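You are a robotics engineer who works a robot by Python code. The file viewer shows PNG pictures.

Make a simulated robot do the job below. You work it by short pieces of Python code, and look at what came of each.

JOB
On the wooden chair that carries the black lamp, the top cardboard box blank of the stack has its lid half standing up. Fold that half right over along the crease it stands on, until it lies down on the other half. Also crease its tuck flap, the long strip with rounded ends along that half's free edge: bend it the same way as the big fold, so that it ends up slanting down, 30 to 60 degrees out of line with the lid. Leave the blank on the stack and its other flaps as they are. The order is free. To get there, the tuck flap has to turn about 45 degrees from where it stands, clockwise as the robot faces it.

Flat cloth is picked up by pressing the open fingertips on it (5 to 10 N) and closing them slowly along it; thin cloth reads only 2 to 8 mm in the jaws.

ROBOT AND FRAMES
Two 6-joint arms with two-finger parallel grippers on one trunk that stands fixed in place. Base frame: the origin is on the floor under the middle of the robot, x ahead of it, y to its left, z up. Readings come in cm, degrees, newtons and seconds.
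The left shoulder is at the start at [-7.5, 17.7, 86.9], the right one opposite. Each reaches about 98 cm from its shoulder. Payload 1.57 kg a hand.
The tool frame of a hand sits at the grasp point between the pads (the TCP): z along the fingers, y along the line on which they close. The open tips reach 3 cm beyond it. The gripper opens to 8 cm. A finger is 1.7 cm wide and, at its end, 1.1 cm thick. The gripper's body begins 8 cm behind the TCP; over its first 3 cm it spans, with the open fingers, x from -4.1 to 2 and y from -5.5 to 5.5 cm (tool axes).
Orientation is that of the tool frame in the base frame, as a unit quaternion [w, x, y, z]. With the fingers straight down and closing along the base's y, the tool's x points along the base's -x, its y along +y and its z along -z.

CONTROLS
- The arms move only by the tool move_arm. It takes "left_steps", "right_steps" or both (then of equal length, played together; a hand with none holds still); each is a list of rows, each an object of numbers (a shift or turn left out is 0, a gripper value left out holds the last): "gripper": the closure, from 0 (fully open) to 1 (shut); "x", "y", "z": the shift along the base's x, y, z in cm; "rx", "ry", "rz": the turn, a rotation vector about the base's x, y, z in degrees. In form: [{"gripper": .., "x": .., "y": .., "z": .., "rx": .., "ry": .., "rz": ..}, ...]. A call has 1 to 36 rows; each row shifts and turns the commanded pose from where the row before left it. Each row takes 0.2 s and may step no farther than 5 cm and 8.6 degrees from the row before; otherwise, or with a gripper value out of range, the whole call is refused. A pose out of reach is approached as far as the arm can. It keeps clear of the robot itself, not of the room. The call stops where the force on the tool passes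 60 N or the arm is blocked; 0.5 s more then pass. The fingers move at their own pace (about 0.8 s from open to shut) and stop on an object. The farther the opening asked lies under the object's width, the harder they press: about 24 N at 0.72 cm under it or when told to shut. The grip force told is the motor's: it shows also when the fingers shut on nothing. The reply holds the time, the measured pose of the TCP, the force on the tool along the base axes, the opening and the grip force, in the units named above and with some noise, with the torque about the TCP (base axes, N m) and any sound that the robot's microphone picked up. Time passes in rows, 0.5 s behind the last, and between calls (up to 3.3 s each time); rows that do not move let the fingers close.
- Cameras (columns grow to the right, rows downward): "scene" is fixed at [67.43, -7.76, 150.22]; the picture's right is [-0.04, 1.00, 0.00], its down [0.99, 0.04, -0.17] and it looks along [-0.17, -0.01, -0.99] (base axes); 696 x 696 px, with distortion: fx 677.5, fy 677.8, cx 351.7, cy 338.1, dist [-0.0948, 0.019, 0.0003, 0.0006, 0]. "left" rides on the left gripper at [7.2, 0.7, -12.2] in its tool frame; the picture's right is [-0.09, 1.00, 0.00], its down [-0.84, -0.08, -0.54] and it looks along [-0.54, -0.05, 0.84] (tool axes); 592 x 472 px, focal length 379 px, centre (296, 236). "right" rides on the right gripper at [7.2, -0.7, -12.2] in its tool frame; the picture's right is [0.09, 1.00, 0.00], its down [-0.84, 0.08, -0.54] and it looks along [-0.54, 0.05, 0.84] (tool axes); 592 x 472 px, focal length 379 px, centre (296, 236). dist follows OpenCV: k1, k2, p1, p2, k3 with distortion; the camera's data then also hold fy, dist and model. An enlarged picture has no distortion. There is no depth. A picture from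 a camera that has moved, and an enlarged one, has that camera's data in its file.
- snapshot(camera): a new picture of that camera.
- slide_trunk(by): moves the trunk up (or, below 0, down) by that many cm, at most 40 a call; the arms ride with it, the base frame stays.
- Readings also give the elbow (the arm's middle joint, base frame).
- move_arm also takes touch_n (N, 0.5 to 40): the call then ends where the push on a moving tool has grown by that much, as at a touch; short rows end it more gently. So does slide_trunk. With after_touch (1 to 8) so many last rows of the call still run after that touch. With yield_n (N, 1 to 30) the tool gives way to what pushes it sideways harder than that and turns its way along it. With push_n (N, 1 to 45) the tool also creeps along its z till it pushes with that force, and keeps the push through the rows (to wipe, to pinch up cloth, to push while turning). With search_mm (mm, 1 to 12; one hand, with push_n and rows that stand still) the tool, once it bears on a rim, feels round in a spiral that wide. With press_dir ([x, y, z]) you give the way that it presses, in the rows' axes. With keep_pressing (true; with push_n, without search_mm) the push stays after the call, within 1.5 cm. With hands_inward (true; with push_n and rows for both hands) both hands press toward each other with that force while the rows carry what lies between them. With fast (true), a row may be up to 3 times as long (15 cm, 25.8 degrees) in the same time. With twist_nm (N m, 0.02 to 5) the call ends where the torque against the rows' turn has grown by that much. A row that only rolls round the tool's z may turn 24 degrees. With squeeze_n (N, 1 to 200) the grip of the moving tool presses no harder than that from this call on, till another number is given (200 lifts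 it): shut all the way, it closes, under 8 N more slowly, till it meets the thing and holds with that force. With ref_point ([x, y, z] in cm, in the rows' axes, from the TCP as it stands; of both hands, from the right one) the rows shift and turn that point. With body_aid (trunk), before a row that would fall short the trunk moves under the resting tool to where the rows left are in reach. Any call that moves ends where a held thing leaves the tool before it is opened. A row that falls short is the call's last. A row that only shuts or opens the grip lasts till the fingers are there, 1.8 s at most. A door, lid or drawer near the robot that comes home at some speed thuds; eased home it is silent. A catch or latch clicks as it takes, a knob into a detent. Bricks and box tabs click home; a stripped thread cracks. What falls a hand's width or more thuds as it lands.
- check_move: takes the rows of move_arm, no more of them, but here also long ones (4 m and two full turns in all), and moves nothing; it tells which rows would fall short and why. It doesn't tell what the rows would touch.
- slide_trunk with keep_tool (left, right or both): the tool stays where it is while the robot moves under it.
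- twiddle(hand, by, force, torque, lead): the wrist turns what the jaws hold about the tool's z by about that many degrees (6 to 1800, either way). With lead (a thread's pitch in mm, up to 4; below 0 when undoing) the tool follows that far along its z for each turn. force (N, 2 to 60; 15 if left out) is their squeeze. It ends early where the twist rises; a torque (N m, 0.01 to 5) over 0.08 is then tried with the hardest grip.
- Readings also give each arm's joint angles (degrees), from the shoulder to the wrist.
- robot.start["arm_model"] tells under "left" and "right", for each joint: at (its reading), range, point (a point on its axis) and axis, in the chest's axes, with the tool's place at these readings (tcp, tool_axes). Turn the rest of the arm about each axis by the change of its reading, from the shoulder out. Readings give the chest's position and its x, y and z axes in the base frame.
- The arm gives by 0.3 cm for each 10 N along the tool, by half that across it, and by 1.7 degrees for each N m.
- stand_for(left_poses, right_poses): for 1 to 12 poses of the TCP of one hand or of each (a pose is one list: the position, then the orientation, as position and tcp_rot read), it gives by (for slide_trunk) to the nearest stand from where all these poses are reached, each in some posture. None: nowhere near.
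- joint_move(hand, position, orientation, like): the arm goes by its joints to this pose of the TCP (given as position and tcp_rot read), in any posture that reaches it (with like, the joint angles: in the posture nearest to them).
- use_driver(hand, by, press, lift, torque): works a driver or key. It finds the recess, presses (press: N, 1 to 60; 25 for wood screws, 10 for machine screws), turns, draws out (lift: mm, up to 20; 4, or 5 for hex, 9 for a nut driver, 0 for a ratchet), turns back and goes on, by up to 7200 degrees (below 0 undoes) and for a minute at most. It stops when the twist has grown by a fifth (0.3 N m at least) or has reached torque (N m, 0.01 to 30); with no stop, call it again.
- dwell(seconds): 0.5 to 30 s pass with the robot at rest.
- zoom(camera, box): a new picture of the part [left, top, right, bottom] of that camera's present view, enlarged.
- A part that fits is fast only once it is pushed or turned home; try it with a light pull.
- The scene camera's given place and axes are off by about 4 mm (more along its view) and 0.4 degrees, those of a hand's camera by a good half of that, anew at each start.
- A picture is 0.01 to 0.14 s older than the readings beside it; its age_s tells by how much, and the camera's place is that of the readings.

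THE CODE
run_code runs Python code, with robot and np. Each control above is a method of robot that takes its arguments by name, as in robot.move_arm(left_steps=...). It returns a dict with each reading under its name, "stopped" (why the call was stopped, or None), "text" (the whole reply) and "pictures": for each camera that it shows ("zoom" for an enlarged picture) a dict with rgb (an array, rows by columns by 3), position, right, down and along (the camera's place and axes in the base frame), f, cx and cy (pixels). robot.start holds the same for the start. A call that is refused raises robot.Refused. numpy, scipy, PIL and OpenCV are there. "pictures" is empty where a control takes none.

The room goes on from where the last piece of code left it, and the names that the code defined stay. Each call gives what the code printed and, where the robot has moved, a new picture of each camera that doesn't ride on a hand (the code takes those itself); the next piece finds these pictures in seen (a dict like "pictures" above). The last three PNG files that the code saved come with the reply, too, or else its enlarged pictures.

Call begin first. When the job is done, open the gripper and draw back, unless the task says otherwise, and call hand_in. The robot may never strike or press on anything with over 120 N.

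Request:
begin()

```text
The code runs in /workdir/runs/start0.
time: 0.0
left_position: [47.87, 13.13, 83.48]
left_tcp_rot: [-0.001, 0.0, 1.0, 0.0]
left_contact_force: [0.7, 0.1, 0.4]
left_wrist_torque: [0.03, 0.0, 0.02]
left_width: 7.99
left_grip_force: 0.1
left_joint angles: [-5.2, 15.7, 0.0, 97.0, -1.0, 78.6, 5.3]
left_elbow: [8.02, 16.75, 117.64]
right_position: [44.88, -31.38, 92.75]
right_tcp_rot: [0.0, 0.001, 1.0, 0.0]
right_contact_force: [-0.1, 1.4, 0.1]
right_wrist_torque: [-0.01, 0.0, -0.01]
right_width: 8.0
right_grip_force: 0.1
right_joint angles: [16.7, 10.9, 0.0, 82.8, 3.3, 79.1, -17.0]
right_elbow: [5.47, -19.74, 119.06]
trunk travel left (down, up): [-15.0, 17.8]
chest position: [-10.43, -0.06, 87.41]
chest axes: [[0.9802, -0.0002, -0.198], [0.0002, 1.0, 0.0], [0.198, 0.0, 0.9802]]
at 0 s; pictures: scene
```

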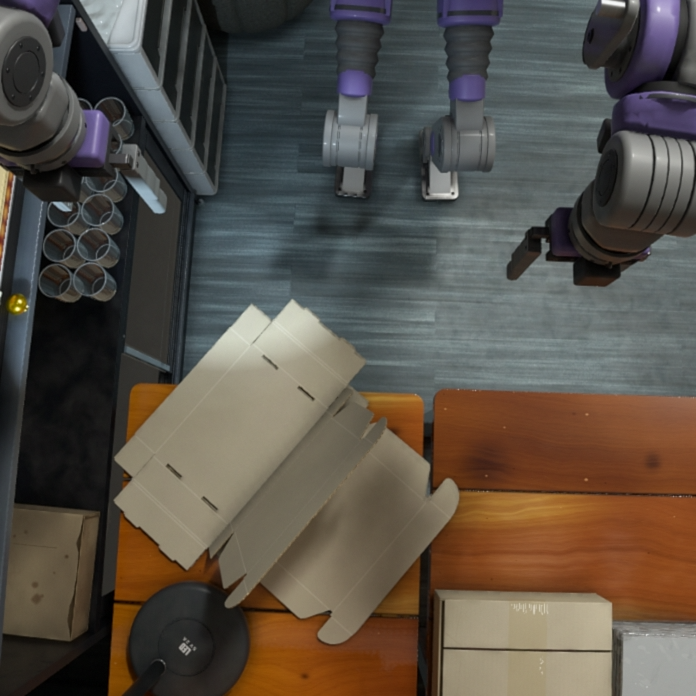

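```python
import numpy as np, cv2
from PIL import Image
print(robot.start.keys())
print(robot.start['arm_model'])
z=robot.zoom(camera='scene',box=[100,280,480,660])
Image.fromarray(z['pictures']['zoom']['rgb']).save('a.png')
l=robot.snapshot(camera='left'); r=robot.snapshot(camera='right')
Image.fromarray(l['pictures']['left']['rgb']).save('b.png')
Image.fromarray(r['pictures']['right']['rgb']).save('c.png')
print({k:v for k,v in z['pictures']['zoom'].items() if k!='rgb'})
print({k:v for k,v in robot.start['pictures']['scene'].items() if k!='rgb'})
print({k:v for k,v in r['pictures']['right'].items() if k!='rgb'})
```

```text
dict_keys(['stopped', 'text', 'time', 'left_position', 'left_tcp_rot', 'left_contact_force', 'left_wrist_torque', 'left_width', 'left_grip_force', 'left_joint angles', 'left_elbow', 'right_position', 'right_tcp_rot', 'right_contact_force', 'right_wrist_torque', 'right_width', 'right_grip_force', 'right_joint angles', 'right_elbow', 'trunk travel left (down, up)', 'chest position', 'chest axes', 'pictures', 'arm_model'])
{'left': {'at': [-5.18, 15.68, 0.0, 96.99, -1.04, 78.63, 5.26], 'range': [[-129.0, 129.0], [-52.0, 84.0], [0.0, 0.0], [28.0, 167.0], [-164.0, 164.0], [-115.0, 115.0], [-172.0, 172.0]], 'point': [[3.0, 17.66, -16.19], [3.0, 17.66, 0.0], [5.77, 17.4, 9.91], [12.24, 16.82, 33.04], [43.55, 13.98, 29.18], [53.51, 13.08, 29.18], [54.8, 13.08, 22.81]], 'axis': [[0.0, 0.0, 1.0], [0.0, 0.0, 0.0], [0.0, 0.0, 0.0], [0.0, 0.0, 0.0], [-0.9959, 0.0902, 0.0], [0.0902, 0.9958, 0.0182], [-0.1979, 0.0, 0.9802]], 'slides': [False, False, False, False, False, False, False], 'tcp': [57.87, 13.08, 7.62], 'tool_axes': [[-0.9802, 0.0004, -0.1979], [0.0004, 1.0, 0.0001], [0.1979, 0.0, -0.9802]]}, 'right': {'at': [16.71, 10.88, 0.0, 82.76, 3.32, 79.07, -17.01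], 'range': [[-129.0, 129.0], [-52.0, 84.0], [0.0, 0.0], [28.0, 167.0], [-164.0, 164.0], [-115.0, 115.0], [-172.0, 172.0]], 'point': [[3.0, -17.66, -16.19], [3.0, -17.66, 0.0], [4.86, -18.21, 10.11], [9.2, -19.52, 33.7], [39.3, -28.55, 37.7], [48.88, -31.43, 37.7], [50.17, -31.43, 31.33]], 'axis': [[0.0, 0.0, -1.0], [0.0, 0.0, 0.0], [0.0, 0.0, 0.0], [0.0, 0.0, 0.0], [0.9578, -0.2874, 0.0], [0.287, 0.9562, 0.0579], [0.198, 0.0, -0.9802]], 'slides': [False, False, False, False, False, False, False], 'tcp': [53.24, -31.43, 16.13], 'tool_axes': [[-0.9802, 0.0002, -0.198], [0.0002, 1.0, 0.0], [0.198, 0.0, -0.9802]]}}
{'position': array([ 67.43,  -7.76, 150.22]), 'right': array([-0.0415,  0.9991,  0.    ]), 'down': array([ 0.9852,  0.041 , -0.1664]), 'along': array([-0.1662, -0.0069, -0.9861]), 'f': 1202.6, 'cx': 462.8, 'cy': 104.6, 'age_s': 0.104}
{'position': array([ 67.43,  -7.76, 150.22]), 'right': array([-0.0415,  0.9991,  0.    ]), 'down': array([ 0.9852,  0.041 , -0.1664]), 'along': array([-0.1662, -0.0069, -0.9861]), 'f': 677.5, 'cx': 351.7, 'cy': 338.1, 'fy': 677.8, 'dist': array([-0.0948,  0.019 ,  0.0003,  0.0006,  0.    ]), 'model': 'radial', 'age_s': 0.104}
{'position': array([ 37.88, -32.1 , 104.95]), 'right': array([-9.180e-02,  9.958e-01,  8.000e-04]), 'down': array([0.8368, 0.0767, 0.5421]), 'along': array([ 0.5397,  0.0504, -0.8404]), 'f': 379.2, 'cx': 296.0, 'cy': 236.0, 'age_s': 0.03}
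at 0 s; pictures: a.png, b.png, c.png
```

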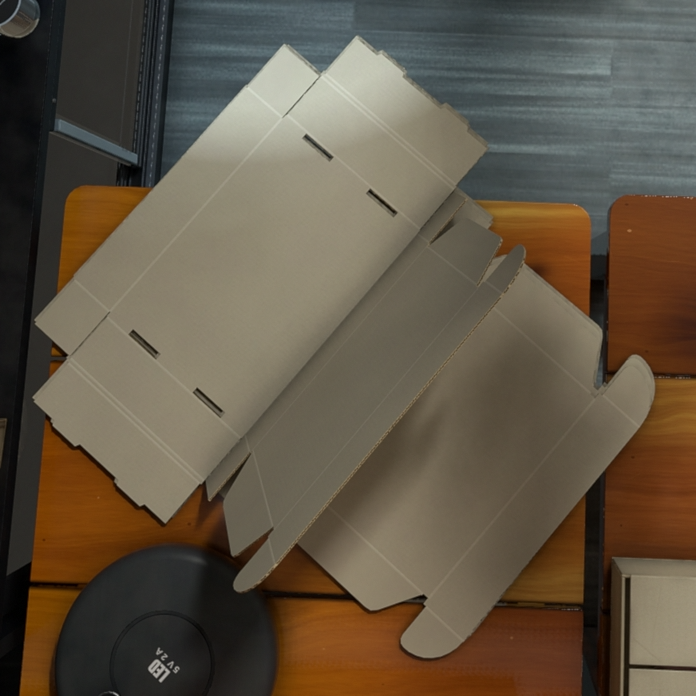

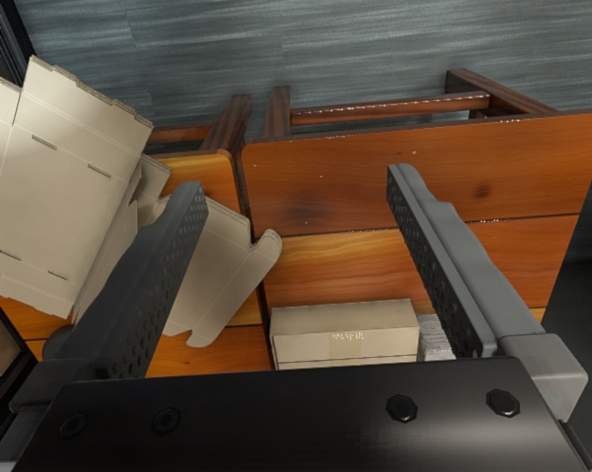

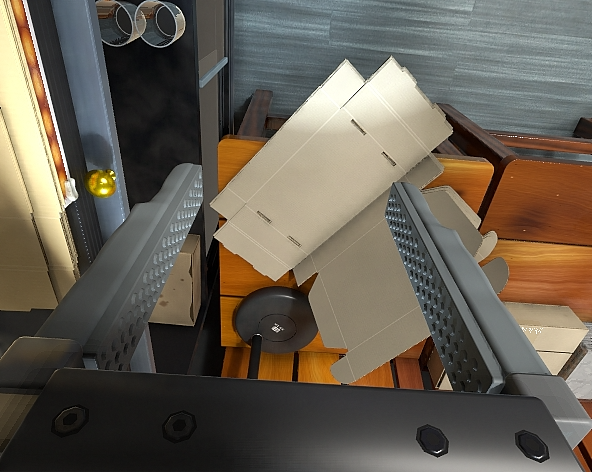

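```python
def save(p,name,scale=1):
    im=Image.fromarray(p['rgb'])
    if scale!=1: im=im.resize((int(im.width*scale),int(im.height*scale)),Image.LANCZOS)
    im.save(name)
def Z(cam,box):
    return robot.zoom(camera=cam,box=box)['pictures']['zoom']
def ray(p,u,v):
    if 'dist' in p:
        K=np.array([[p['f'],0,p['cx']],[0,p.get('fy',p['f']),p['cy']],[0,0,1]])
        xy=cv2.undistortPoints(np.array([[[u,v]]],float),K,np.array(p['dist']))[0,0]
    else: xy=[(u-p['cx'])/p['f'],(v-p['cy'])/p['f']]
    d=np.array(p['along'])+xy[0]*np.array(p['right'])+xy[1]*np.array(p['down'])
    return np.array(p['position'],float),d/np.linalg.norm(d)
def tri(*obs):
    A=np.zeros((3,3));b=np.zeros(3);R=[]
    for p,u,v in obs:
        o,d=ray(p,u,v);M=np.eye(3)-np.outer(d,d);A+=M;b+=M@o;R.append((o,M))
    X=np.linalg.solve(A,b)
    return X,[round(float(np.linalg.norm(M@(X-o))),2) for o,M in R]
def proj(p,X):
    d=np.array(X,float)-p['position'];x=d@p['right']/(d@p['along']);y=d@p['down']/(d@p['along'])
    if 'dist' in p:
        k1,k2,p1,p2,k3=p['dist'];r2=x*x+y*y;k=1+k1*r2+k2*r2*r2+k3*r2**3
        x,y=x*k+2*p1*x*y+p2*(r2+2*x*x),y*k+p1*(r2+2*y*y)+2*p2*x*y
    return np.array([p['cx']+p['f']*x,p['cy']+p.get('fy',p['f'])*y])
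def onz(p,u,v,z):
    o,d=ray(p,u,v);return o+d*(z-o[2])/d[2]
S0=z['pictures']['zoom'];L0=l['pictures']['left'];R0=r['pictures']['right']
S1=Z('scene',[280,360,440,520]);save(S1,'a.png')
S2=Z('scene',[180,490,340,650]);save(S2,'b.png')
R1=Z('right',[190,40,540,390]);save(R1,'c.png')
```

```text
at 0 s; pictures: a.png, b.png, c.png
```

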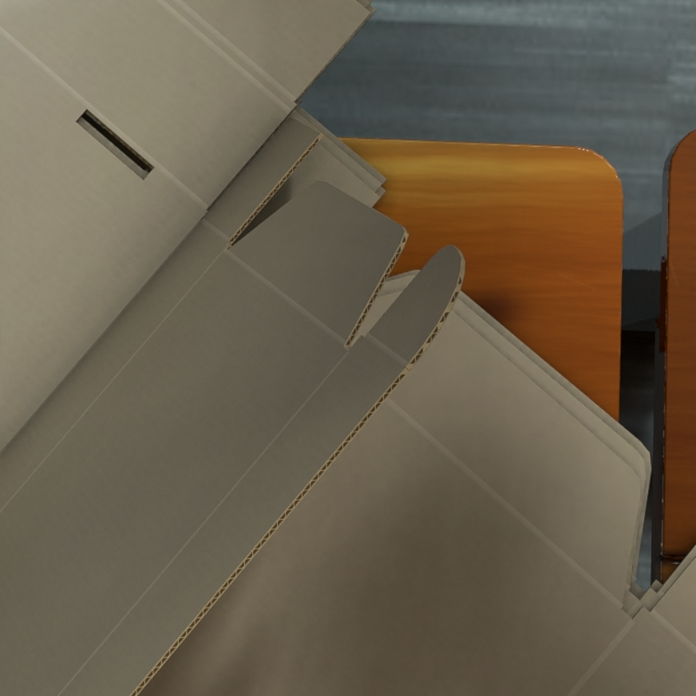

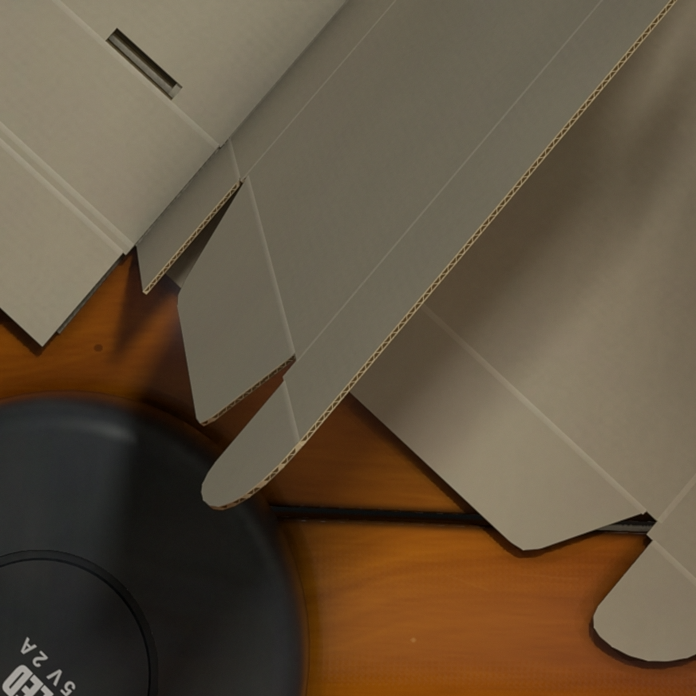

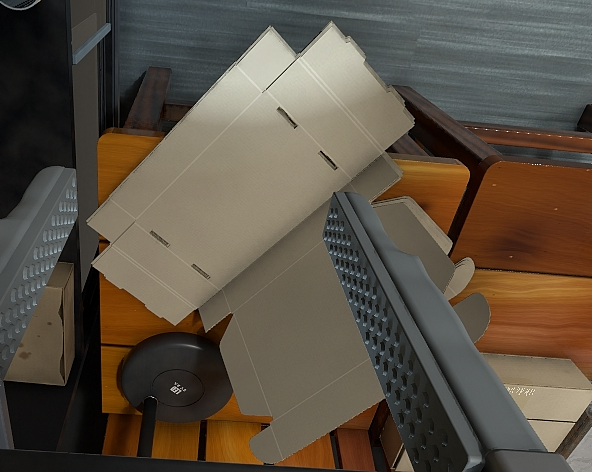

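```python
np.set_printoptions(precision=2,suppress=True)
for n,a,b in [('slot1',(317,147),(288,118)),('slot2',(381,202),(328,160)),('slot3',(144,344),(160,239)),('slot4',(208,402),(201,272)),('c1',(286,43),(271,26)),('c2',(358,36),(332,21)),('c3',(35,321),(87,221)),('c4',(165,524),(174,325))]:
    print(n,tri((S0,*a),(R1,*b)))
for n,a,b in [('tuckcrease',(293,358),(272,417)),('tuckedge',(300,442),(282,459)),('lidcrease',(243,180),(232,313)),('base',(220,147),(221,289)),('dust',(203,424),(243,414))]:
    print(n,tri((S2,*a),(R1,*b)))
R2=Z('right',[270,240,430,400]);save(R2,'a.png')
L1=Z('left',[0,50,300,350]);save(L1,'b.png')
```

```text
slot1 (array([ 54.34, -20.88,  47.46]), [0.01, 0.01])
slot2 (array([ 58.86, -15.17,  47.29]), [0.06, 0.06])
slot3 (array([ 71.6, -34.5,  47.1]), [0.07, 0.07])
slot4 (array([ 76.1 , -28.71,  47.33]), [0.08, 0.08])
c1 (array([ 45.18, -24.26,  46.85]), [0.02, 0.02])
c2 (array([ 44.19, -17.98,  46.49]), [0.01, 0.01])
c3 (array([ 70.08, -44.01,  46.61]), [0.06, 0.06])
c4 (array([ 86.09, -31.71,  46.76]), [0.17, 0.17])
tuckcrease (array([ 82.62, -20.03,  65.84]), [0.11, 0.11])
tuckedge (array([ 84.04, -19.14,  70.2 ]), [0.19, 0.19])
lidcrease (array([ 79.52, -24.22,  51.39]), [0.13, 0.13])
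base (array([ 78.9 , -25.73,  47.05]), [0.01, 0.01])
dust (array([ 84.97, -22.86,  63.61]), [0.1, 0.1])
at 0 s; pictures: a.png, b.png
```

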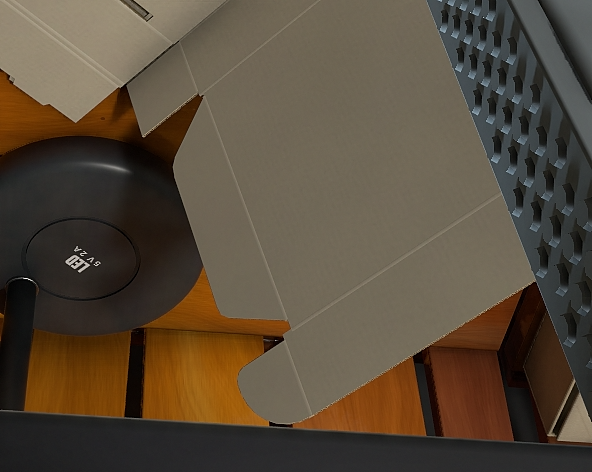

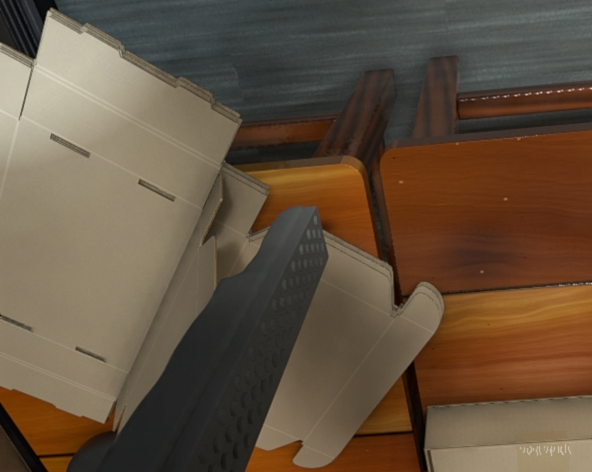

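```python
from scipy.spatial.transform import Rotation as Rot
st=dict(robot.start)
def q2R(q): return Rot.from_quat([q[1],q[2],q[3],q[0]])
def R2q(R):
    x,y,z,w=R.as_quat(); return [float(w),float(x),float(y),float(z)]
def pose(h): return np.array(st[h+'_position'],float),q2R(st[h+'_tcp_rot'])
def upd(r,show=True):
    st.update({k:v for k,v in r.items() if k!='pictures'})
    if show:
        print('t',r.get('time'),'stopped',r.get('stopped'))
        for h in('left','right'):
            if h+'_position' in r: print(' ',h,r[h+'_position'],r[h+'_tcp_rot'],'F',r[h+'_contact_force'],'T',r[h+'_wrist_torque'],'w',r[h+'_width'],r[h+'_grip_force'],r[h+'_joint angles'])
    return r
def row(dp,dr,g=None):
    d=dict(x=float(dp[0]),y=float(dp[1]),z=float(dp[2]),rx=float(dr[0]),ry=float(dr[1]),rz=float(dr[2]))
    if g is not None: d['gripper']=float(g)
    return d
def rows_to(h,p,R=None,step=3,astep=7,g=None,n=None,frm=None):
    p0,R0_=frm if frm is not None else pose(h)
    if R is None: R=R0_
    dp=np.array(p,float)-p0; dr=(R*R0_.inv()).as_rotvec(degrees=True)
    if n is None: n=max(1,int(np.ceil(max(np.linalg.norm(dp)/step,np.linalg.norm(dr)/astep))))
    return [row(dp/n,dr/n,g) for _ in range(n)]
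def go(h,p,R=None,step=3,astep=7,g=None,show=True,**kw):
    rows=rows_to(h,p,R,step,astep,g)
    for i in range(0,len(rows),36):
        r=upd(robot.move_arm(**{h+'_steps':rows[i:i+36]},**kw),show)
        if r['stopped']: break
    return r
def chk(h,p,R=None,frm=None):
    print(robot.check_move(**{h+'_steps':rows_to(h,p,R,step=5,astep=8.5)[:36]})['text'])
def frame(zax,xax):
    z=np.array(zax,float);z/=np.linalg.norm(z);x=np.array(xax,float);x-=z*(x@z);x/=np.linalg.norm(x)
    return Rot.from_matrix(np.c_[x,np.cross(z,x),z])
def snap(c): return robot.snapshot(camera=c)['pictures'][c]
Rdown=frame([0,0,-1],[-1,0,0])
Rr=Rot.from_euler('y',-35,degrees=True)*Rdown
chk('right',[48,-28,90],Rr)
Rl=Rot.from_euler('z',-35,degrees=True)*Rr
chk('left',[50,10,80],Rl)
```

```text
every row is in reach
every row is in reach
at 0 s; pictures: scene
```

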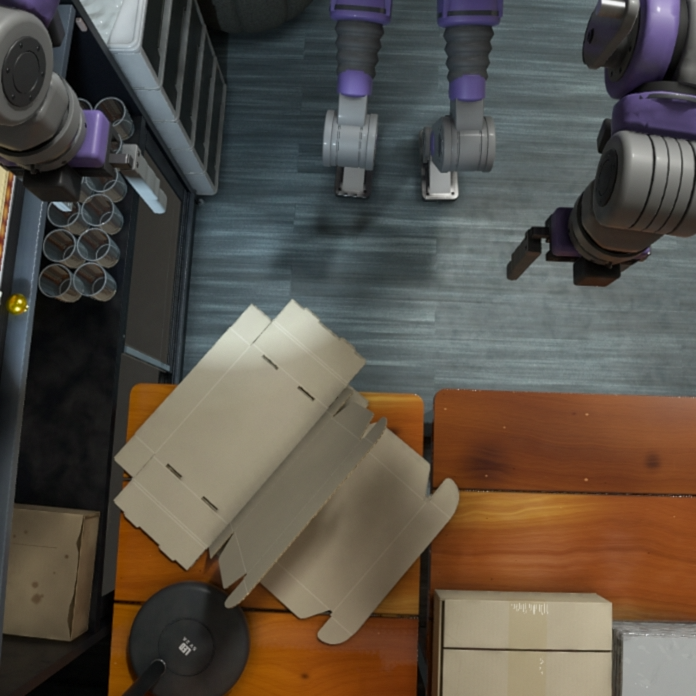

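```python
go('right',[48,-28,90],Rr)
go('left',[50,10,80],Rl)
RA=snap('right');LA=snap('left');save(RA,'a.png',1.5);save(LA,'b.png',1.5)
```

```text
t 1.7 stopped None
  left [47.88, 13.12, 83.48] [-0.001, 0.0, 1.0, 0.0] F [0.3, 0.3, -0.5] T [-0.03, 0.0, 0.05] w 7.99 0.0 [-5.2, 15.7, 0.0, 97.0, -1.0, 78.6, 5.3]
  right [48.0, -28.15, 89.97] [0.299, 0.0, 0.954, -0.002] F [0.0, 0.0, 0.5] T [-0.05, 0.0, 0.01] w 8.0 0.0 [15.3, -3.3, 0.0, 99.1, 15.1, 45.7, -21.4]
t 3.8 stopped None
  left [49.75, 10.04, 80.05] [0.288, 0.289, 0.909, -0.09] F [-0.7, -0.3, 0.2] T [0.01, 0.01, -0.01] w 7.99 0.0 [-0.5, 8.7, 0.0, 115.7, 24.7, 51.1, -45.6]
  right [47.95, -28.15, 89.98] [0.299, 0.0, 0.954, -0.002] F [-0.1, 0.0, -0.5] T [0.02, 0.05, 0.0] w 8.0 0.1 [15.3, -3.3, 0.0, 99.0, 15.1, 45.8, -21.4]
at 4 s; pictures: scene, a.png, b.png
```

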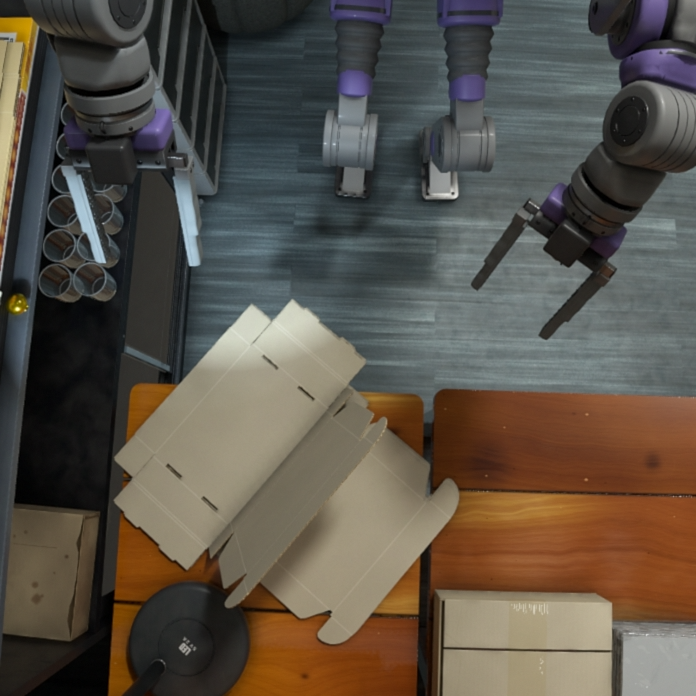

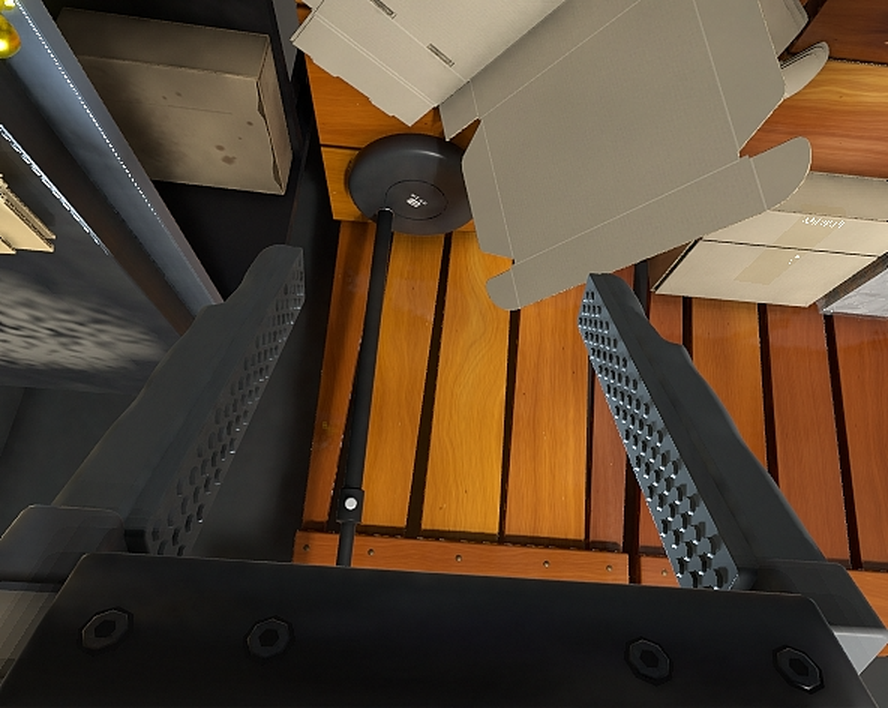

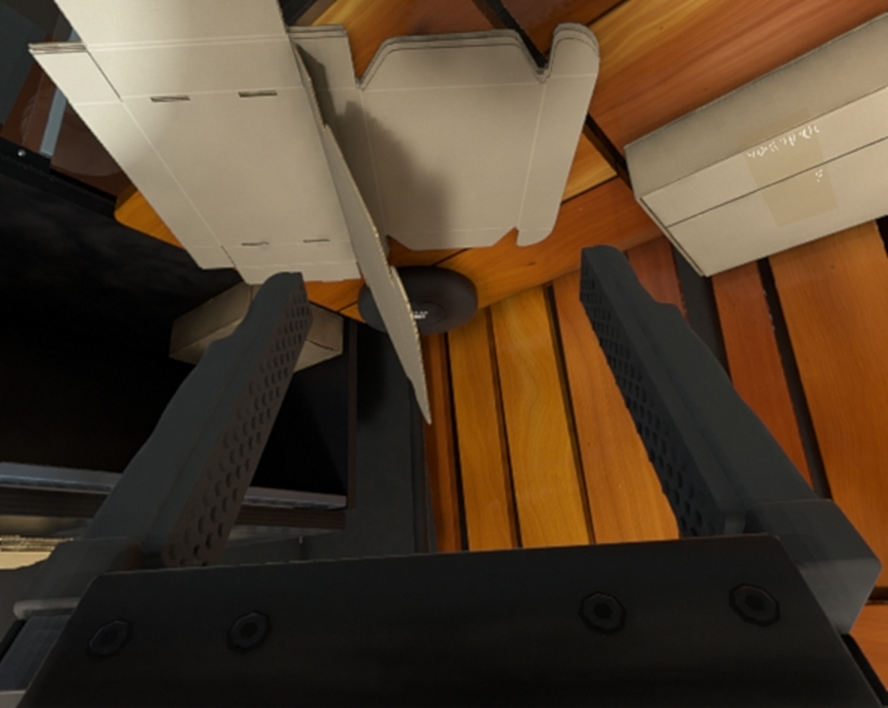

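```python
RA1=Z('right',[400,0,580,160]);save(RA1,'a.png')
RA2=Z('right',[250,40,450,220]);save(RA2,'b.png')
LA1=Z('left',[130,0,410,224]);save(LA1,'c.png')
print(RA1['rgb'].shape,RA2['rgb'].shape,LA1['rgb'].shape)
```

```text
(472, 592, 3) (472, 592, 3) (472, 592, 3)
at 4 s; pictures: a.png, b.png, c.png
```

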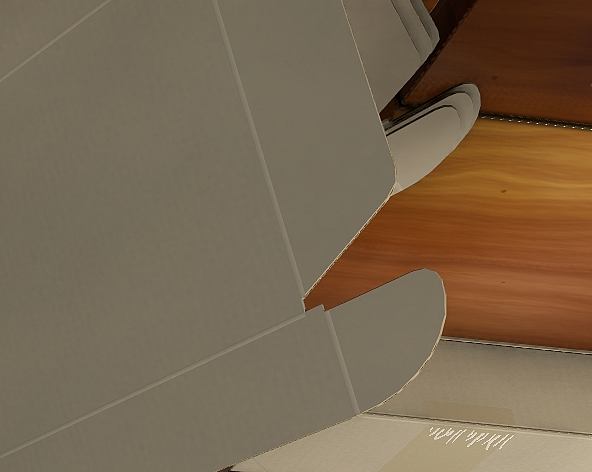

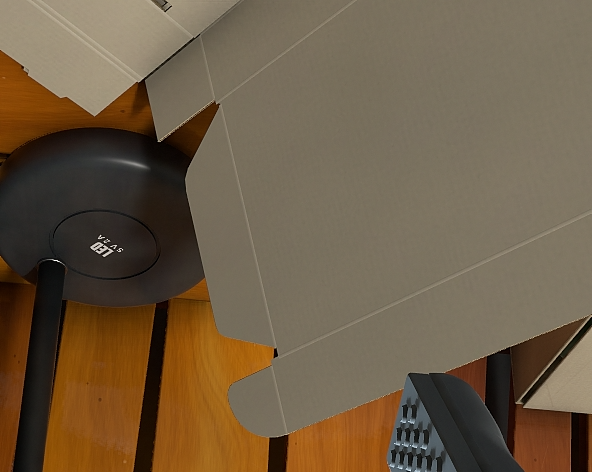

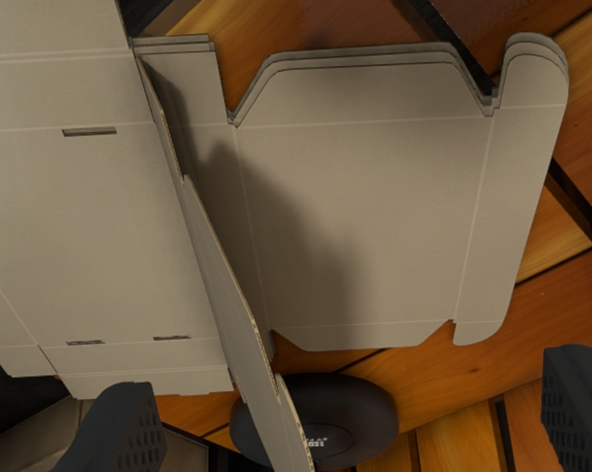

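```python
P={}
P['edge_near']=tri((S1,410,367),(RA1,359,412))
P['earroot_near']=tri((S1,365,335),(RA1,326,309))
P['notch_near']=tri((S1,348,346),(RA1,303,298))
P['edge_far']=tri((S2,300,442),(RA2,287,434),(R2,312,416))
P['notch_far']=tri((S2,294,357),(RA2,276,347),(R2,287,321))
P['earroot_far']=tri((S2,284,379),(RA2,273,366),(R2,284,340))
P['lidc_far']=tri((S2,242,181),(RA2,217,103),(R2,201,95))
P['base_far']=tri((S2,221,147),(RA2,196,37),(R2,176,43))
P['base_out_far']=tri((S2,133,249),(RA2,142,80),(R2,124,88))
P['slot1']=tri((S0,317,147),(R1,288,118),(LA,170/1.5,98/1.5))
P['slot2']=tri((S0,381,202),(R1,328,160),(LA1,89,131))
P['slot3']=tri((S0,144,344),(R1,160,239),(LA1,85,342))
P['slot4']=tri((S0,208,402),(R1,201,272),(LA1,171,338))
P['chair_corner']=tri((S0,70,190),(R1,100,130))
P['chair_seam_r']=tri((S0,30,584),(R1,101,343))
P['knot']=tri((S2,98,348),(R2,92,137))
P['l2_notch']=tri((S1,635,615),(LA1,491,115))
P['lampbase']=tri((S0,161,666),(RA2,102,246),(R2,76,262))
for k,v in P.items(): print(k,v)
S3=Z('scene',[100,360,220,480]);save(S3,'a.png')
```

```text
edge_near (array([66.49, -5.16, 70.01]), [0.02, 0.02])
earroot_near (array([65.6 , -6.34, 66.31]), [0.02, 0.02])
notch_near (array([65.94, -6.84, 65.54]), [0.06, 0.06])
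edge_far (array([ 84.02, -19.11,  70.26]), [0.17, 0.06, 0.15])
notch_far (array([ 82.65, -20.05,  65.61]), [0.13, 0.08, 0.16])
earroot_far (array([ 83.09, -20.18,  66.53]), [0.14, 0.03, 0.17])
lidc_far (array([ 79.55, -24.25,  51.32]), [0.11, 0.06, 0.09])
base_far (array([ 78.92, -25.75,  47.01]), [0.06, 0.05, 0.06])
base_out_far (array([ 82.57, -28.68,  47.13]), [0.18, 0.13, 0.2])
slot1 (array([ 54.18, -20.9 ,  47.05]), [0.1, 0.28, 0.36])
slot2 (array([ 58.72, -15.2 ,  47.02]), [0.1, 0.26, 0.35])
slot3 (array([ 71.4 , -34.61,  46.93]), [0.22, 0.29, 0.47])
slot4 (array([ 75.93, -28.83,  47.08]), [0.21, 0.32, 0.49])
chair_corner (array([ 58.66, -42.61,  44.69]), [0.08, 0.08])
chair_seam_r (array([ 91.41, -42.61,  45.87]), [0.13, 0.13])
knot (array([ 85.95, -29.94,  48.1 ]), [0.68, 0.68])
l2_notch (array([74.14,  3.38, 46.64]), [0.37, 0.37])
lampbase (array([ 96.38, -30.67,  49.43]), [0.33, 0.09, 0.32])
at 4 s; pictures: a.png
```

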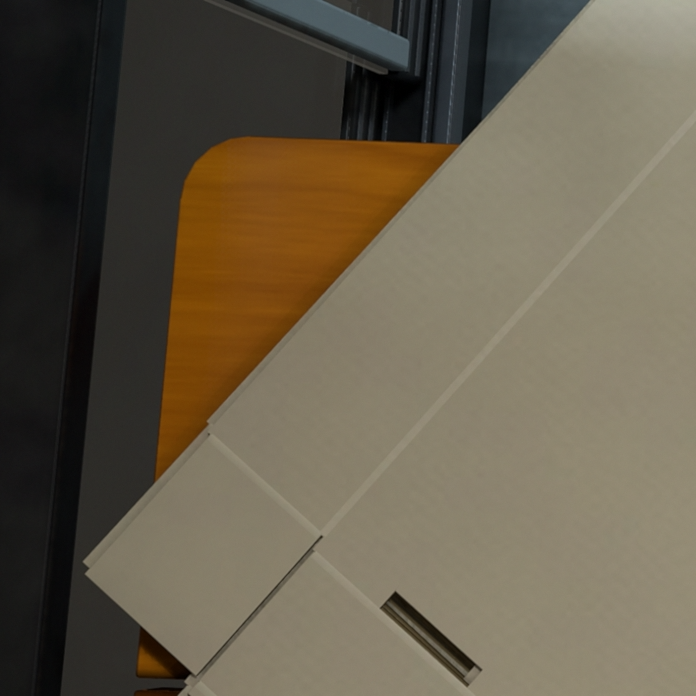

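```python
a=np.array([17.53,-13.95,0]);a/=np.linalg.norm(a);nn=np.array([-a[1],a[0],0]);zz=np.array([0,0,1.])
H=np.array([78.92,-25.75,47.0])-a*11.1
def loc(X): d=np.array(X)-H;return np.array([d@a,d@nn,d[2]])
def W(s,t,h): return H+s*a+t*nn+h*zz
for k,v in P.items():
    q=loc(v[0]);print(k,q,round(np.hypot(q[1],q[2]),2),round(np.degrees(np.arctan2(q[2],q[1])),1))
for n,uv in [('c1',(286,43)),('c2',(358,36)),('c3',(35,321)),('c4',(165,524)),('front crease near',(283,118)),('front crease far',(109,312)),('base near',(420,232))]:
    print(n,loc(onz(S0,*uv,47.0)))
print('knob',tri((robot.start['pictures']['scene'],18,303),(R0,101,183)))
print('glass',tri((robot.start['pictures']['scene'],92,281),(R0,160,22)))
def er(th): return np.cos(np.radians(th))*nn+np.sin(np.radians(th))*zz
RC=20.1
def forkpose(th,phi,s=-9,d=2.4):
    p=H+s*a+RC*er(th)+d*er(th+phi)
    return p,frame(a,er(th+phi))
def PL(p,R): return [float(x) for x in p]+R2q(R)
poses=[PL(*forkpose(70,0,s=-20)),PL(*forkpose(70,0)),PL(*forkpose(70,75)),PL(*forkpose(120,45)),PL(*forkpose(175,45)),PL(*forkpose(165,80))]
print(np.array(poses))
print(robot.stand_for(left_poses=poses))
```

```text
edge_near [-11.45   8.38  23.01] 24.49 70.0
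earroot_near [-11.41   6.9   19.31] 20.5 70.3
notch_near [-10.83   6.72  18.54] 19.72 70.1
edge_far [10.95  8.37 23.26] 24.72 70.2
notch_far [10.47  6.78 18.61] 19.81 70.0
earroot_far [10.9   6.96 19.53] 20.74 70.4
lidc_far [10.66  1.57  4.32] 4.6 70.0
base_far [11.1   0.01  0.01] 0.01 57.8
base_out_far [15.78 -0.02  0.13] 0.13 99.9
slot1 [-11.28 -11.61   0.05] 11.61 179.7
slot2 [-11.28  -4.33   0.02] 4.33 179.7
slot3 [ 10.73 -11.61  -0.07] 11.61 -179.6
slot4 [10.68 -4.28  0.08] 4.28 178.9
chair_corner [  5.75 -25.81  -2.31] 25.91 -174.9
chair_seam_r [31.37 -5.41 -1.13] 5.53 -168.2
knot [19.21  1.1   1.1 ] 1.56 45.1
l2_notch [-10.77  19.82  -0.36] 19.82 -1.0
lampbase [27.83  7.02  2.43] 7.42 19.1
c1 [-16.24 -19.8    0.  ]
c2 [-20.85 -15.44   0.  ]
c3 [ 15.41 -19.66   0.  ]
c4 [20.2  -0.09  0.  ]
front crease near [-11.14 -15.51   0.  ]
front crease far [ 10.78 -15.45   0.  ]
base near [-11.51  -0.01   0.  ]
knob (array([ 52.49, -46.68,  76.39]), [0.12, 0.12])
glass (array([ 42.86, -49.46,  48.45]), [0.11, 0.11])
[[ 59.38  -0.36  68.14   0.35   0.7   -0.11   0.62]
 [ 67.98  -7.21  68.14   0.35   0.7   -0.11   0.62]
 [ 66.25  -9.39  67.26  -0.1    0.48  -0.52   0.7 ]
 [ 55.49 -22.91  65.03  -0.22   0.39  -0.59   0.67]
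 [ 49.58 -30.34  47.21   0.51  -0.07   0.7   -0.49]
 [ 50.47 -29.22  50.03   0.6    0.08   0.7   -0.37]]
{'stopped': None, 'text': 'by: -10.0', 'by': -10.0, 'pictures': {}}
at 4 s; pictures: scene
```

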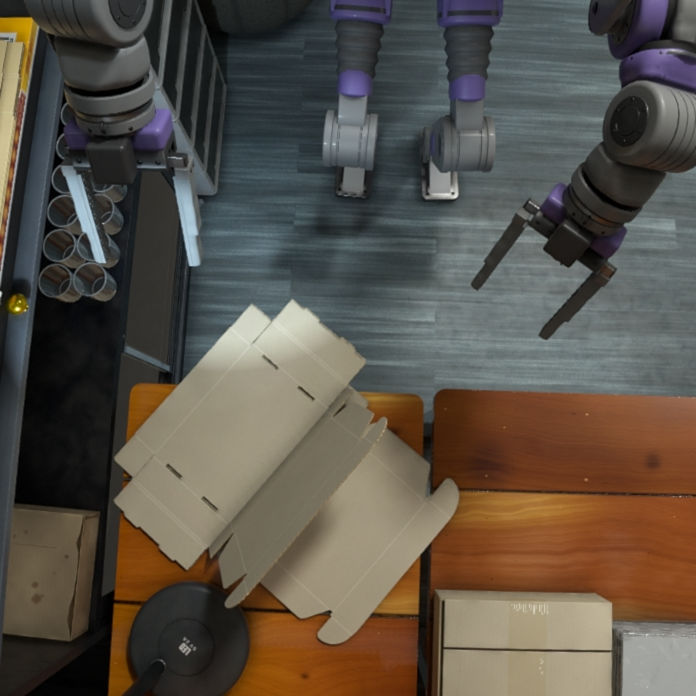

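```python
Rh=Rot.from_euler('y',-30,degrees=True)*Rdown
def tip2tcp(p,R): return np.array(p)-3*R.apply([0,0,1])
ph=tip2tcp(W(3,-12,0),Rh);print(ph)
print(robot.stand_for(left_poses=poses,right_poses=[PL(ph,Rh),PL(tip2tcp(W(0,-2,0.5),Rh),Rh),PL(tip2tcp(W(8,-2,0.5),Rh),Rh)]))
r=upd(robot.slide_trunk(by=-11));print(r['text'])
```

```text
[ 63.61 -30.1   49.6 ]
{'stopped': None, 'text': 'by: -10.0', 'by': -10.0, 'pictures': {}}
t 5.7 stopped None
  left [49.83, 9.86, 68.97] [0.288, 0.287, 0.909, -0.09] F [-0.3, 0.2, -1.0] T [0.02, 0.05, 0.0] w 7.99 0.0 [-0.6, 3.7, 0.0, 111.9, 25.4, 48.9, -46.8]
  right [48.06, -28.1, 79.0] [0.299, 0.0, 0.954, -0.002] F [0.3, 0.4, -0.8] T [0.02, 0.01, 0.02] w 8.0 0.0 [16.3, -8.0, 0.0, 94.8, 17.3, 43.8, -23.6]
time: 5.7
left_position: [49.83, 9.86, 68.97]
left_tcp_rot: [0.288, 0.287, 0.909, -0.09]
left_contact_force: [-0.3, 0.2, -1.0]
left_wrist_torque: [0.02, 0.05, 0.0]
left_width: 7.99
left_grip_force: 0.0
left_joint angles: [-0.6, 3.7, 0.0, 111.9, 25.4, 48.9, -46.8]
left_elbow: [4.19, 17.81, 108.0]
right_position: [48.06, -28.1, 79.0]
right_tcp_rot: [0.299, 0.0, 0.954, -0.002]
right_contact_force: [0.3, 0.4, -0.8]
right_wrist_torque: [0.02, 0.01, 0.02]
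right_width: 8.0
right_grip_force: 0.0
right_joint angles: [16.3, -8.0, 0.0, 94.8, 17.3, 43.8, -23.6]
right_elbow: [-2.49, -16.29, 109.19]
trunk travel left (down, up): [-4.0, 28.8]
chest position: [-9.15, -0.02, 75.95]
chest axes: [[0.9708, 0.0, -0.2397], [0.0, 1.0, 0.0], [0.2397, 0.0, 0.9708]]
at 6 s; pictures: scene
```

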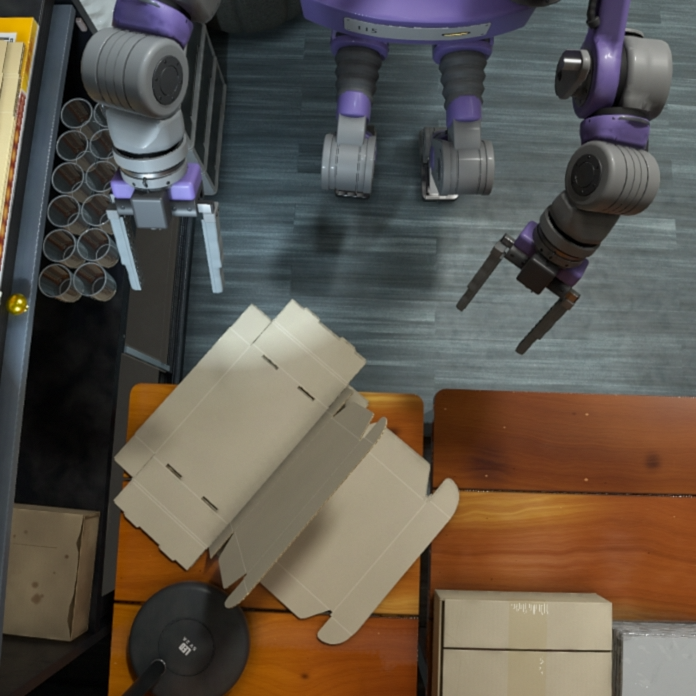

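```python
def chest(): return np.array(st['chest position']),np.array(st['chest axes']).T
E=lambda ax,d: Rot.from_euler(ax,d,degrees=True)
def fk(h,J):
    sg=1 if h=='left' else -1
    c,C=chest();J=np.array(J,float)
    R1_=E('z',sg*J[0]);sh=np.array([3,17.66*sg,0])
    s=lambda d:np.array([np.sin(np.radians(d)),0,np.cos(np.radians(d))])
    el=sh+R1_.apply(34.32*s(J[1]));w0=el+R1_.apply(31.67*s(J[3]));w=w0+R1_.apply([10,0,0])
    R=R1_*E('x',-sg*J[4])*E('y',J[5]+90)*E('z',-sg*J[6])
    p=w+22*R.apply([0,0,1])
    return [c+C@x for x in(el,w0,w,p)],Rot.from_matrix(C)*R
def ik(h,p,R):
    sg=1 if h=='left' else -1
    c,C=chest();Rc=Rot.from_matrix(C.T)*R;w=C.T@(np.array(p)-c)-22*Rc.apply([0,0,1])-np.array([3,17.66*sg,0])
    j1=np.degrees(np.arctan2(w[1],w[0]));x=np.hypot(w[0],w[1])-10;z=w[2];d=np.hypot(x,z)
    if d>65.99: return None
    b=np.degrees(np.arctan2(x,z));A=np.degrees(np.arccos((34.32**2+d*d-31.67**2)/(2*34.32*d)));B=np.degrees(np.arccos((31.67**2+d*d-34.32**2)/(2*31.67*d)))
    M=E('z',-j1)*Rc*E('y',-90)
    e=M.as_euler('XYX',degrees=True);out=[];wr=lambda t:(t+180)%360-180
    for q in(e,[e[0]+180,-e[1],e[2]+180]):
        out.append(np.array([sg*j1,b-A,0,b+B,wr(-sg*q[0]),q[1],wr(-sg*q[2])]).round(0))
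    return out
for h in('left','right'):
    print(fk(h,st[h+'_joint angles'])[0],ik(h,*pose(h)))
for args in[(70,0,-22),(70,0),(70,40),(70,75),(90,45),(120,45),(150,45),(175,45),(165,80),(180,0)]:
    print(args,*ik('left',*forkpose(*args)))
```

```text
[array([  4.12,  17.62, 107.95]), array([29.82, 17.31, 89.44]), array([39.52, 17.2 , 87.04]), array([49.9 ,  9.94, 69.05])] [array([ -1.,   4.,   0., 112.,  25.,  49., -47.]), array([  -1.,    4.,    0.,  112., -155.,  -49.,  133.])]
[array([ -2.54, -16.34, 109.32]), array([ 26.23, -25.2 ,  99.49]), array([ 35.55, -28.  ,  97.19]), array([ 48.09, -28.11,  79.12])] [array([ 16.,  -8.,   0.,  95.,  17.,  44., -24.]), array([  16.,   -8.,    0.,   95., -163.,  -44.,  156.])]
(70, 0, -22) [ -4.  31.   0. 142. 108.  37.  87.] [ -4.  31.   0. 142. -72. -37. -93.]
(70, 0) [-11.  41.   0. 127. 112.  30.  82.] [-11.  41.   0. 127. -68. -30. -98.]
(70, 40) [-13.  41.   0. 128. 113.  29.  41.] [ -13.   41.    0.  128.  -67.  -29. -139.]
(70, 75) [-13.  42.   0. 130. 114.  28.   5.] [ -13.   42.    0.  130.  -66.  -28. -175.]
(90, 45) [-20.  38.   0. 132. 120.  22.   8.] [ -20.   38.    0.  132.  -60.  -22. -172.]
(120, 45) [-30.  42.   0. 141. 141.  14. -44.] [-30.  42.   0. 141. -39. -14. 136.]
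(150, 45) [ -37.   57.    0.  151.  168.   11. -101.] [-37.  57.   0. 151. -12. -11.  79.]
(175, 45) [ -38.   72.    0.  155.  172.   11. -131.] [-38.  72.   0. 155.  -8. -11.  49.]
(165, 80) [ -37.   67.    0.  154.  167.   11. -150.] [-37.  67.   0. 154. -13. -11.  30.]
(180, 0) [-38.  72.   0. 155. 175.  11. -94.] [-38.  72.   0. 155.  -5. -11.  86.]
at 6 s; pictures: none, as the robot has not moved
```

```python
def forkpose(th,phi,s=-9.5,d=2.4,beta=0,inw=False):
    e=er(th+phi);p=H+s*a+RC*er(th)+d*e
    zt=a*np.cos(np.radians(beta))-e*np.sin(np.radians(beta))
    return p,frame(zt,-e if inw else e)
for beta in(-8,-12):
  print(beta)
  for args in[(70,0,-22),(70,0),(70,40),(70,75),(90,45),(120,45),(150,45),(175,45),(165,80),(180,0)]:
    print(args,*ik('left',*forkpose(*args,beta=beta)))
print(ik('right',ph,Rh),fk('right',ik('right',ph,Rh)[0])[0])
```

```text
-8
(70, 0, -22) [ -5.  36.   0. 146. 122.  37.  75.] [  -5.   36.    0.  146.  -58.  -37. -105.]
(70, 0) [-12.  45.   0. 131. 128.  32.  68.] [ -12.   45.    0.  131.  -52.  -32. -112.]
(70, 40) [-11.  45.   0. 130. 121.  36.  34.] [ -11.   45.    0.  130.  -59.  -36. -146.]
(70, 75) [-11.  45.   0. 130. 114.  38.   6.] [ -11.   45.    0.  130.  -66.  -38. -174.]
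(90, 45) [-17.  41.   0. 134. 120.  32.   9.] [ -17.   41.    0.  134.  -60.  -32. -171.]
(120, 45) [-27.  43.   0. 141. 121.  23. -24.] [-27.  43.   0. 141. -59. -23. 156.]
(150, 45) [-34.  55.   0. 150. 121.  15. -55.] [-34.  55.   0. 150. -59. -15. 125.]
(175, 45) [-36.  68.   0. 155. 118.  10. -77.] [-36.  68.   0. 155. -62. -10. 103.]
(165, 80) [ -36.   62.    0.  153.  119.    7. -102.] [-36.  62.   0. 153. -61.  -7.  78.]
(180, 0) [-35.  71.   0. 155. 129.  15. -48.] [-35.  71.   0. 155. -51. -15. 132.]
-12
(70, 0, -22) [ -5.  38.   0. 148. 129.  38.  70.] [  -5.   38.    0.  148.  -51.  -38. -110.]
(70, 0) [-12.  47.   0. 132. 135.  33.  62.] [ -12.   47.    0.  132.  -45.  -33. -118.]
(70, 40) [-11.  47.   0. 131. 124.  40.  32.] [ -11.   47.    0.  131.  -56.  -40. -148.]
(70, 75) [-10.  46.   0. 129. 114.  43.   6.] [ -10.   46.    0.  129.  -66.  -43. -174.]
(90, 45) [-16.  43.   0. 134. 120.  37.   9.] [ -16.   43.    0.  134.  -60.  -37. -171.]
(120, 45) [-26.  44.   0. 141. 116.  28. -19.] [-26.  44.   0. 141. -64. -28. 161.]
(150, 45) [-33.  54.   0. 149. 108.  19. -43.] [-33.  54.   0. 149. -72. -19. 137.]
(175, 45) [-35.  66.   0. 154.  98.  13. -57.] [-35.  66.   0. 154. -82. -13. 123.]
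(165, 80) [-35.  60.   0. 152.  84.   7. -68.] [-35.  60.   0. 152. -96.  -7. 112.]
(180, 0) [-34.  71.   0. 155. 117.  20. -37.] [-34.  71.   0. 155. -63. -20. 143.]
[array([ 12.,  43.,   0., 123.,  11.,  47., -16.]), array([  12.,   43.,    0.,  123., -169.,  -47.,  164.])] [array([ 22.01, -22.55,  94.11]), array([ 43.09, -28.07,  71.14]), array([ 52.59, -30.15,  68.79]), array([ 63.67, -30.26,  49.79])]
at 6 s; pictures: none, as the robot has not moved
```

```python
def onplane(p,u,v,X0,N):
    o,d=ray(p,u,v);return o+d*((X0-o)@N)/(d@N)
for p_,uv in[(RA1,(300,314)),(RA1,(2,457)),(RA2,(282,356)),(RA2,(590,213)),(RA1,(445,305)),(RA1,(425,269)),(RA1,(394,180))]:
    q=loc(onplane(p_,*uv,H,er(160.1)));print(q,np.hypot(q[1],q[2]))
p,R=forkpose(70,0,s=-25,beta=-10)
chk('left',p,R)
```

```text
[-10.53   6.88  19.02] 20.223269954579017
[ 2.36  6.95 19.19] 20.411456582274806
[10.19  6.93 19.16] 20.373964390151723
[-7.28  6.93 19.14] 20.35141544188275
[-14.77   7.53  20.79] 22.11515863231527
[-14.54   7.03  19.42] 20.652805388336397
[-14.47   5.86  16.2 ] 17.22727084654813
left hand would fall short: row 14, 15, 16, 17, 18, 19, 20 (row 14: joint 4 at its end (1 is at the shoulder); short by 0.2 cm and 6.0 degrees; another posture of the arm reaches the last pose; with body_aid the robot looks for a place from which the rows are in reach)
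at 6 s; pictures: scene
```

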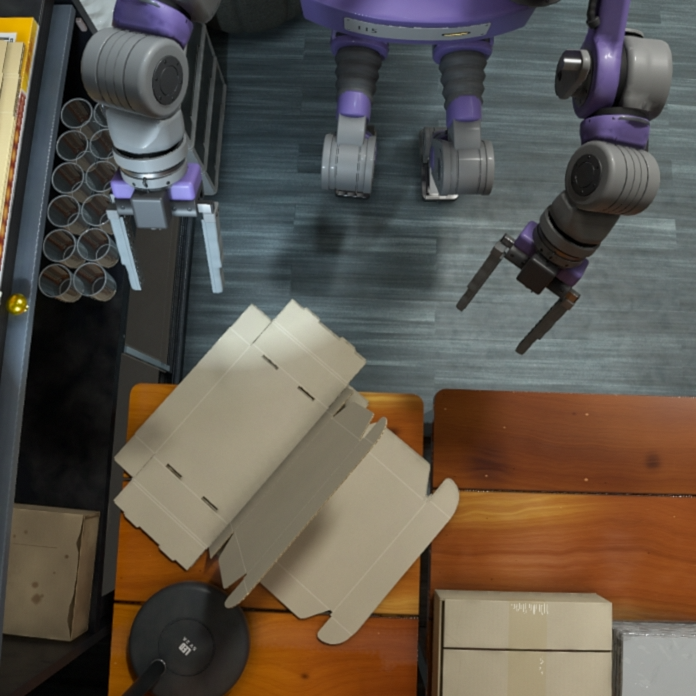

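```python
RC=20.3
def path_rows(h,poses,g=None,step=3,astep=7):
    rows=[];frm=pose(h)
    for p,R in poses:
        rows+=rows_to(h,p,R,step,astep,g,frm=frm);frm=(np.array(p,float),R)
    return rows
def run(h,rows,check=True,show=True,**kw):
    for i in range(0,len(rows),36):
        part=rows[i:i+36]
        if check:
            t=robot.check_move(**{h+'_steps':part})['text']
            if 'every row is in reach' not in t: print('NOT RUN',t);return None
        r=upd(robot.move_arm(**{h+'_steps':part},**kw),show)
        if r['stopped']: break
    return r
p,R=forkpose(70,0,s=-25,beta=-10)
p1,R1m=forkpose(70,150,s=-25,beta=0);p1=np.array([53,6,69.])
p2,R2m=forkpose(70,75,s=-25,beta=-10);p2=np.array([54,4,68.5])
print(ik('left',p1,R1m),ik('left',p2,R2m),ik('left',p,R),p)
r=run('left',path_rows('left',[(p1,R1m),(p2,R2m),(p,R)]))
LB=snap('left');save(LB,'a.png',1.5)
```

```text
[array([  3.,  26.,   0., 147., 106.,  43., -60.]), array([  3.,  26.,   0., 147., -74., -43., 120.])] [array([  3.,  33.,   0., 147., 109.,  53.,  12.]), array([   3.,   33.,    0.,  147.,  -71.,  -53., -168.])] [array([ -3.,  35.,   0., 151., 124.,  39.,  74.]), array([  -3.,   35.,    0.,  151.,  -56.,  -39., -106.])] [55.51  2.8  68.33]
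t 12.7 stopped None
  left [55.53, 2.85, 68.24] [0.355, 0.641, -0.081, 0.676] F [-0.3, 1.0, 0.5] T [0.02, 0.01, 0.03] w 7.99 0.1 [-2.9, 35.5, 0.0, 150.9, 124.0, 39.4, 74.6]
  right [48.03, -28.03, 79.08] [0.299, 0.0, 0.954, -0.002] F [0.0, 0.0, 0.4] T [-0.06, -0.02, 0.0] w 8.0 0.2 [16.3, -8.0, 0.0, 94.9, 17.3, 43.8, -23.7]
at 13 s; pictures: scene, a.png
```

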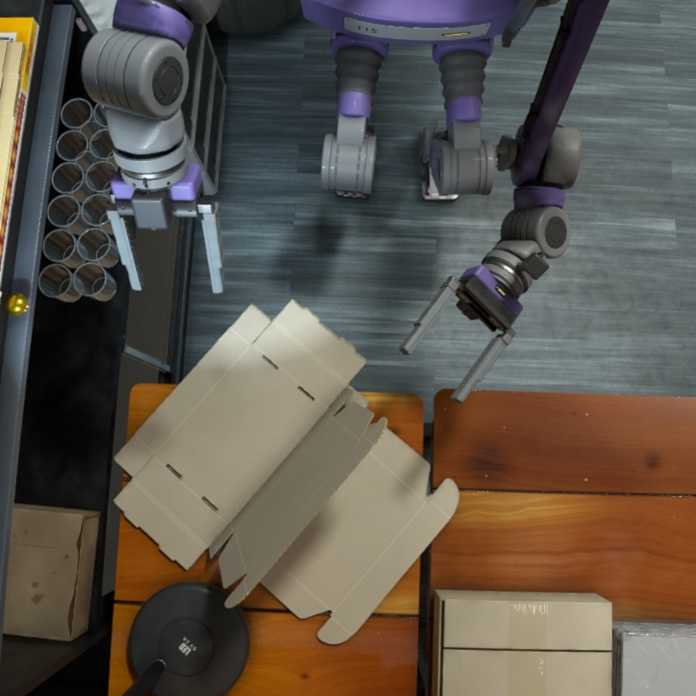

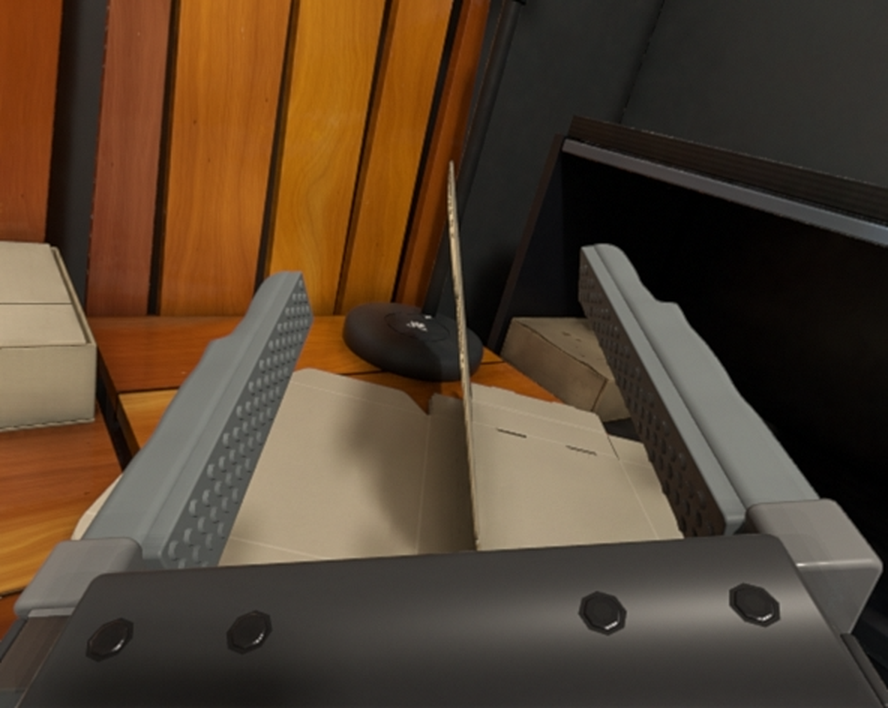

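```python
def lidpt(s,r,th,phi=0,th2=None):
    if r<=RC: return H+s*a+r*er(th)
    return H+s*a+RC*er(th)+(r-RC)*er(th+phi)
def model(th,phi):
    f=lambda s,r: lidpt(s,r,th,phi)
    return [[W(-11.3,0,0),W(11,0,0),W(11,-15.5,0),W(-11.3,-15.5,0),W(-11.3,0,0)],[W(-16,-19.7,0),W(15.5,-19.7,0)],
     [f(-10.8,0),f(-10.8,RC),f(10.5,RC),f(10.5,0)],[f(-11.4,RC),f(-11.4,24.6),f(10.95,24.6),f(10.95,RC)]]
def overlay(p,lines,name,scale=1.5,pts=[]):
    im=cv2.resize(p['rgb'],None,fx=scale,fy=scale,interpolation=cv2.INTER_CUBIC)
    for L in lines:
        for A,B in zip(L[:-1],L[1:]):
            for t in np.linspace(0,1,25):
                X=A+(B-A)*t
                if (X-p['position'])@p['along']>1:
                    u=(proj(p,X)+.5)*scale-.5; cv2.circle(im,(int(round(u[0])),int(round(u[1]))),1,(255,0,0),-1)
    for X in pts:
        u=(proj(p,X)+.5)*scale-.5; cv2.circle(im,(int(round(u[0])),int(round(u[1]))),2,(0,255,0),-1)
    Image.fromarray(im).save(name)
def tips(h):
    p,R=pose(h);w=st[h+'_width']/2
    return [p+R.apply([x,y,3]) for x in(-.7,.7) for y in(-w,w)]
LB1=Z('left',[170,80,450,380])
overlay(LB1,model(70.1,0),'a.png',pts=tips('left'))
Sx=Z('scene',[360,290,520,450]);overlay(Sx,model(70.1,0),'b.png',1,pts=tips('left'))
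Sy=Z('scene',[100,180,260,340]);overlay(Sy,model(70.1,0),'c.png',1,pts=tips('right'))
```

```text
at 13 s; pictures: a.png, b.png, c.png
```

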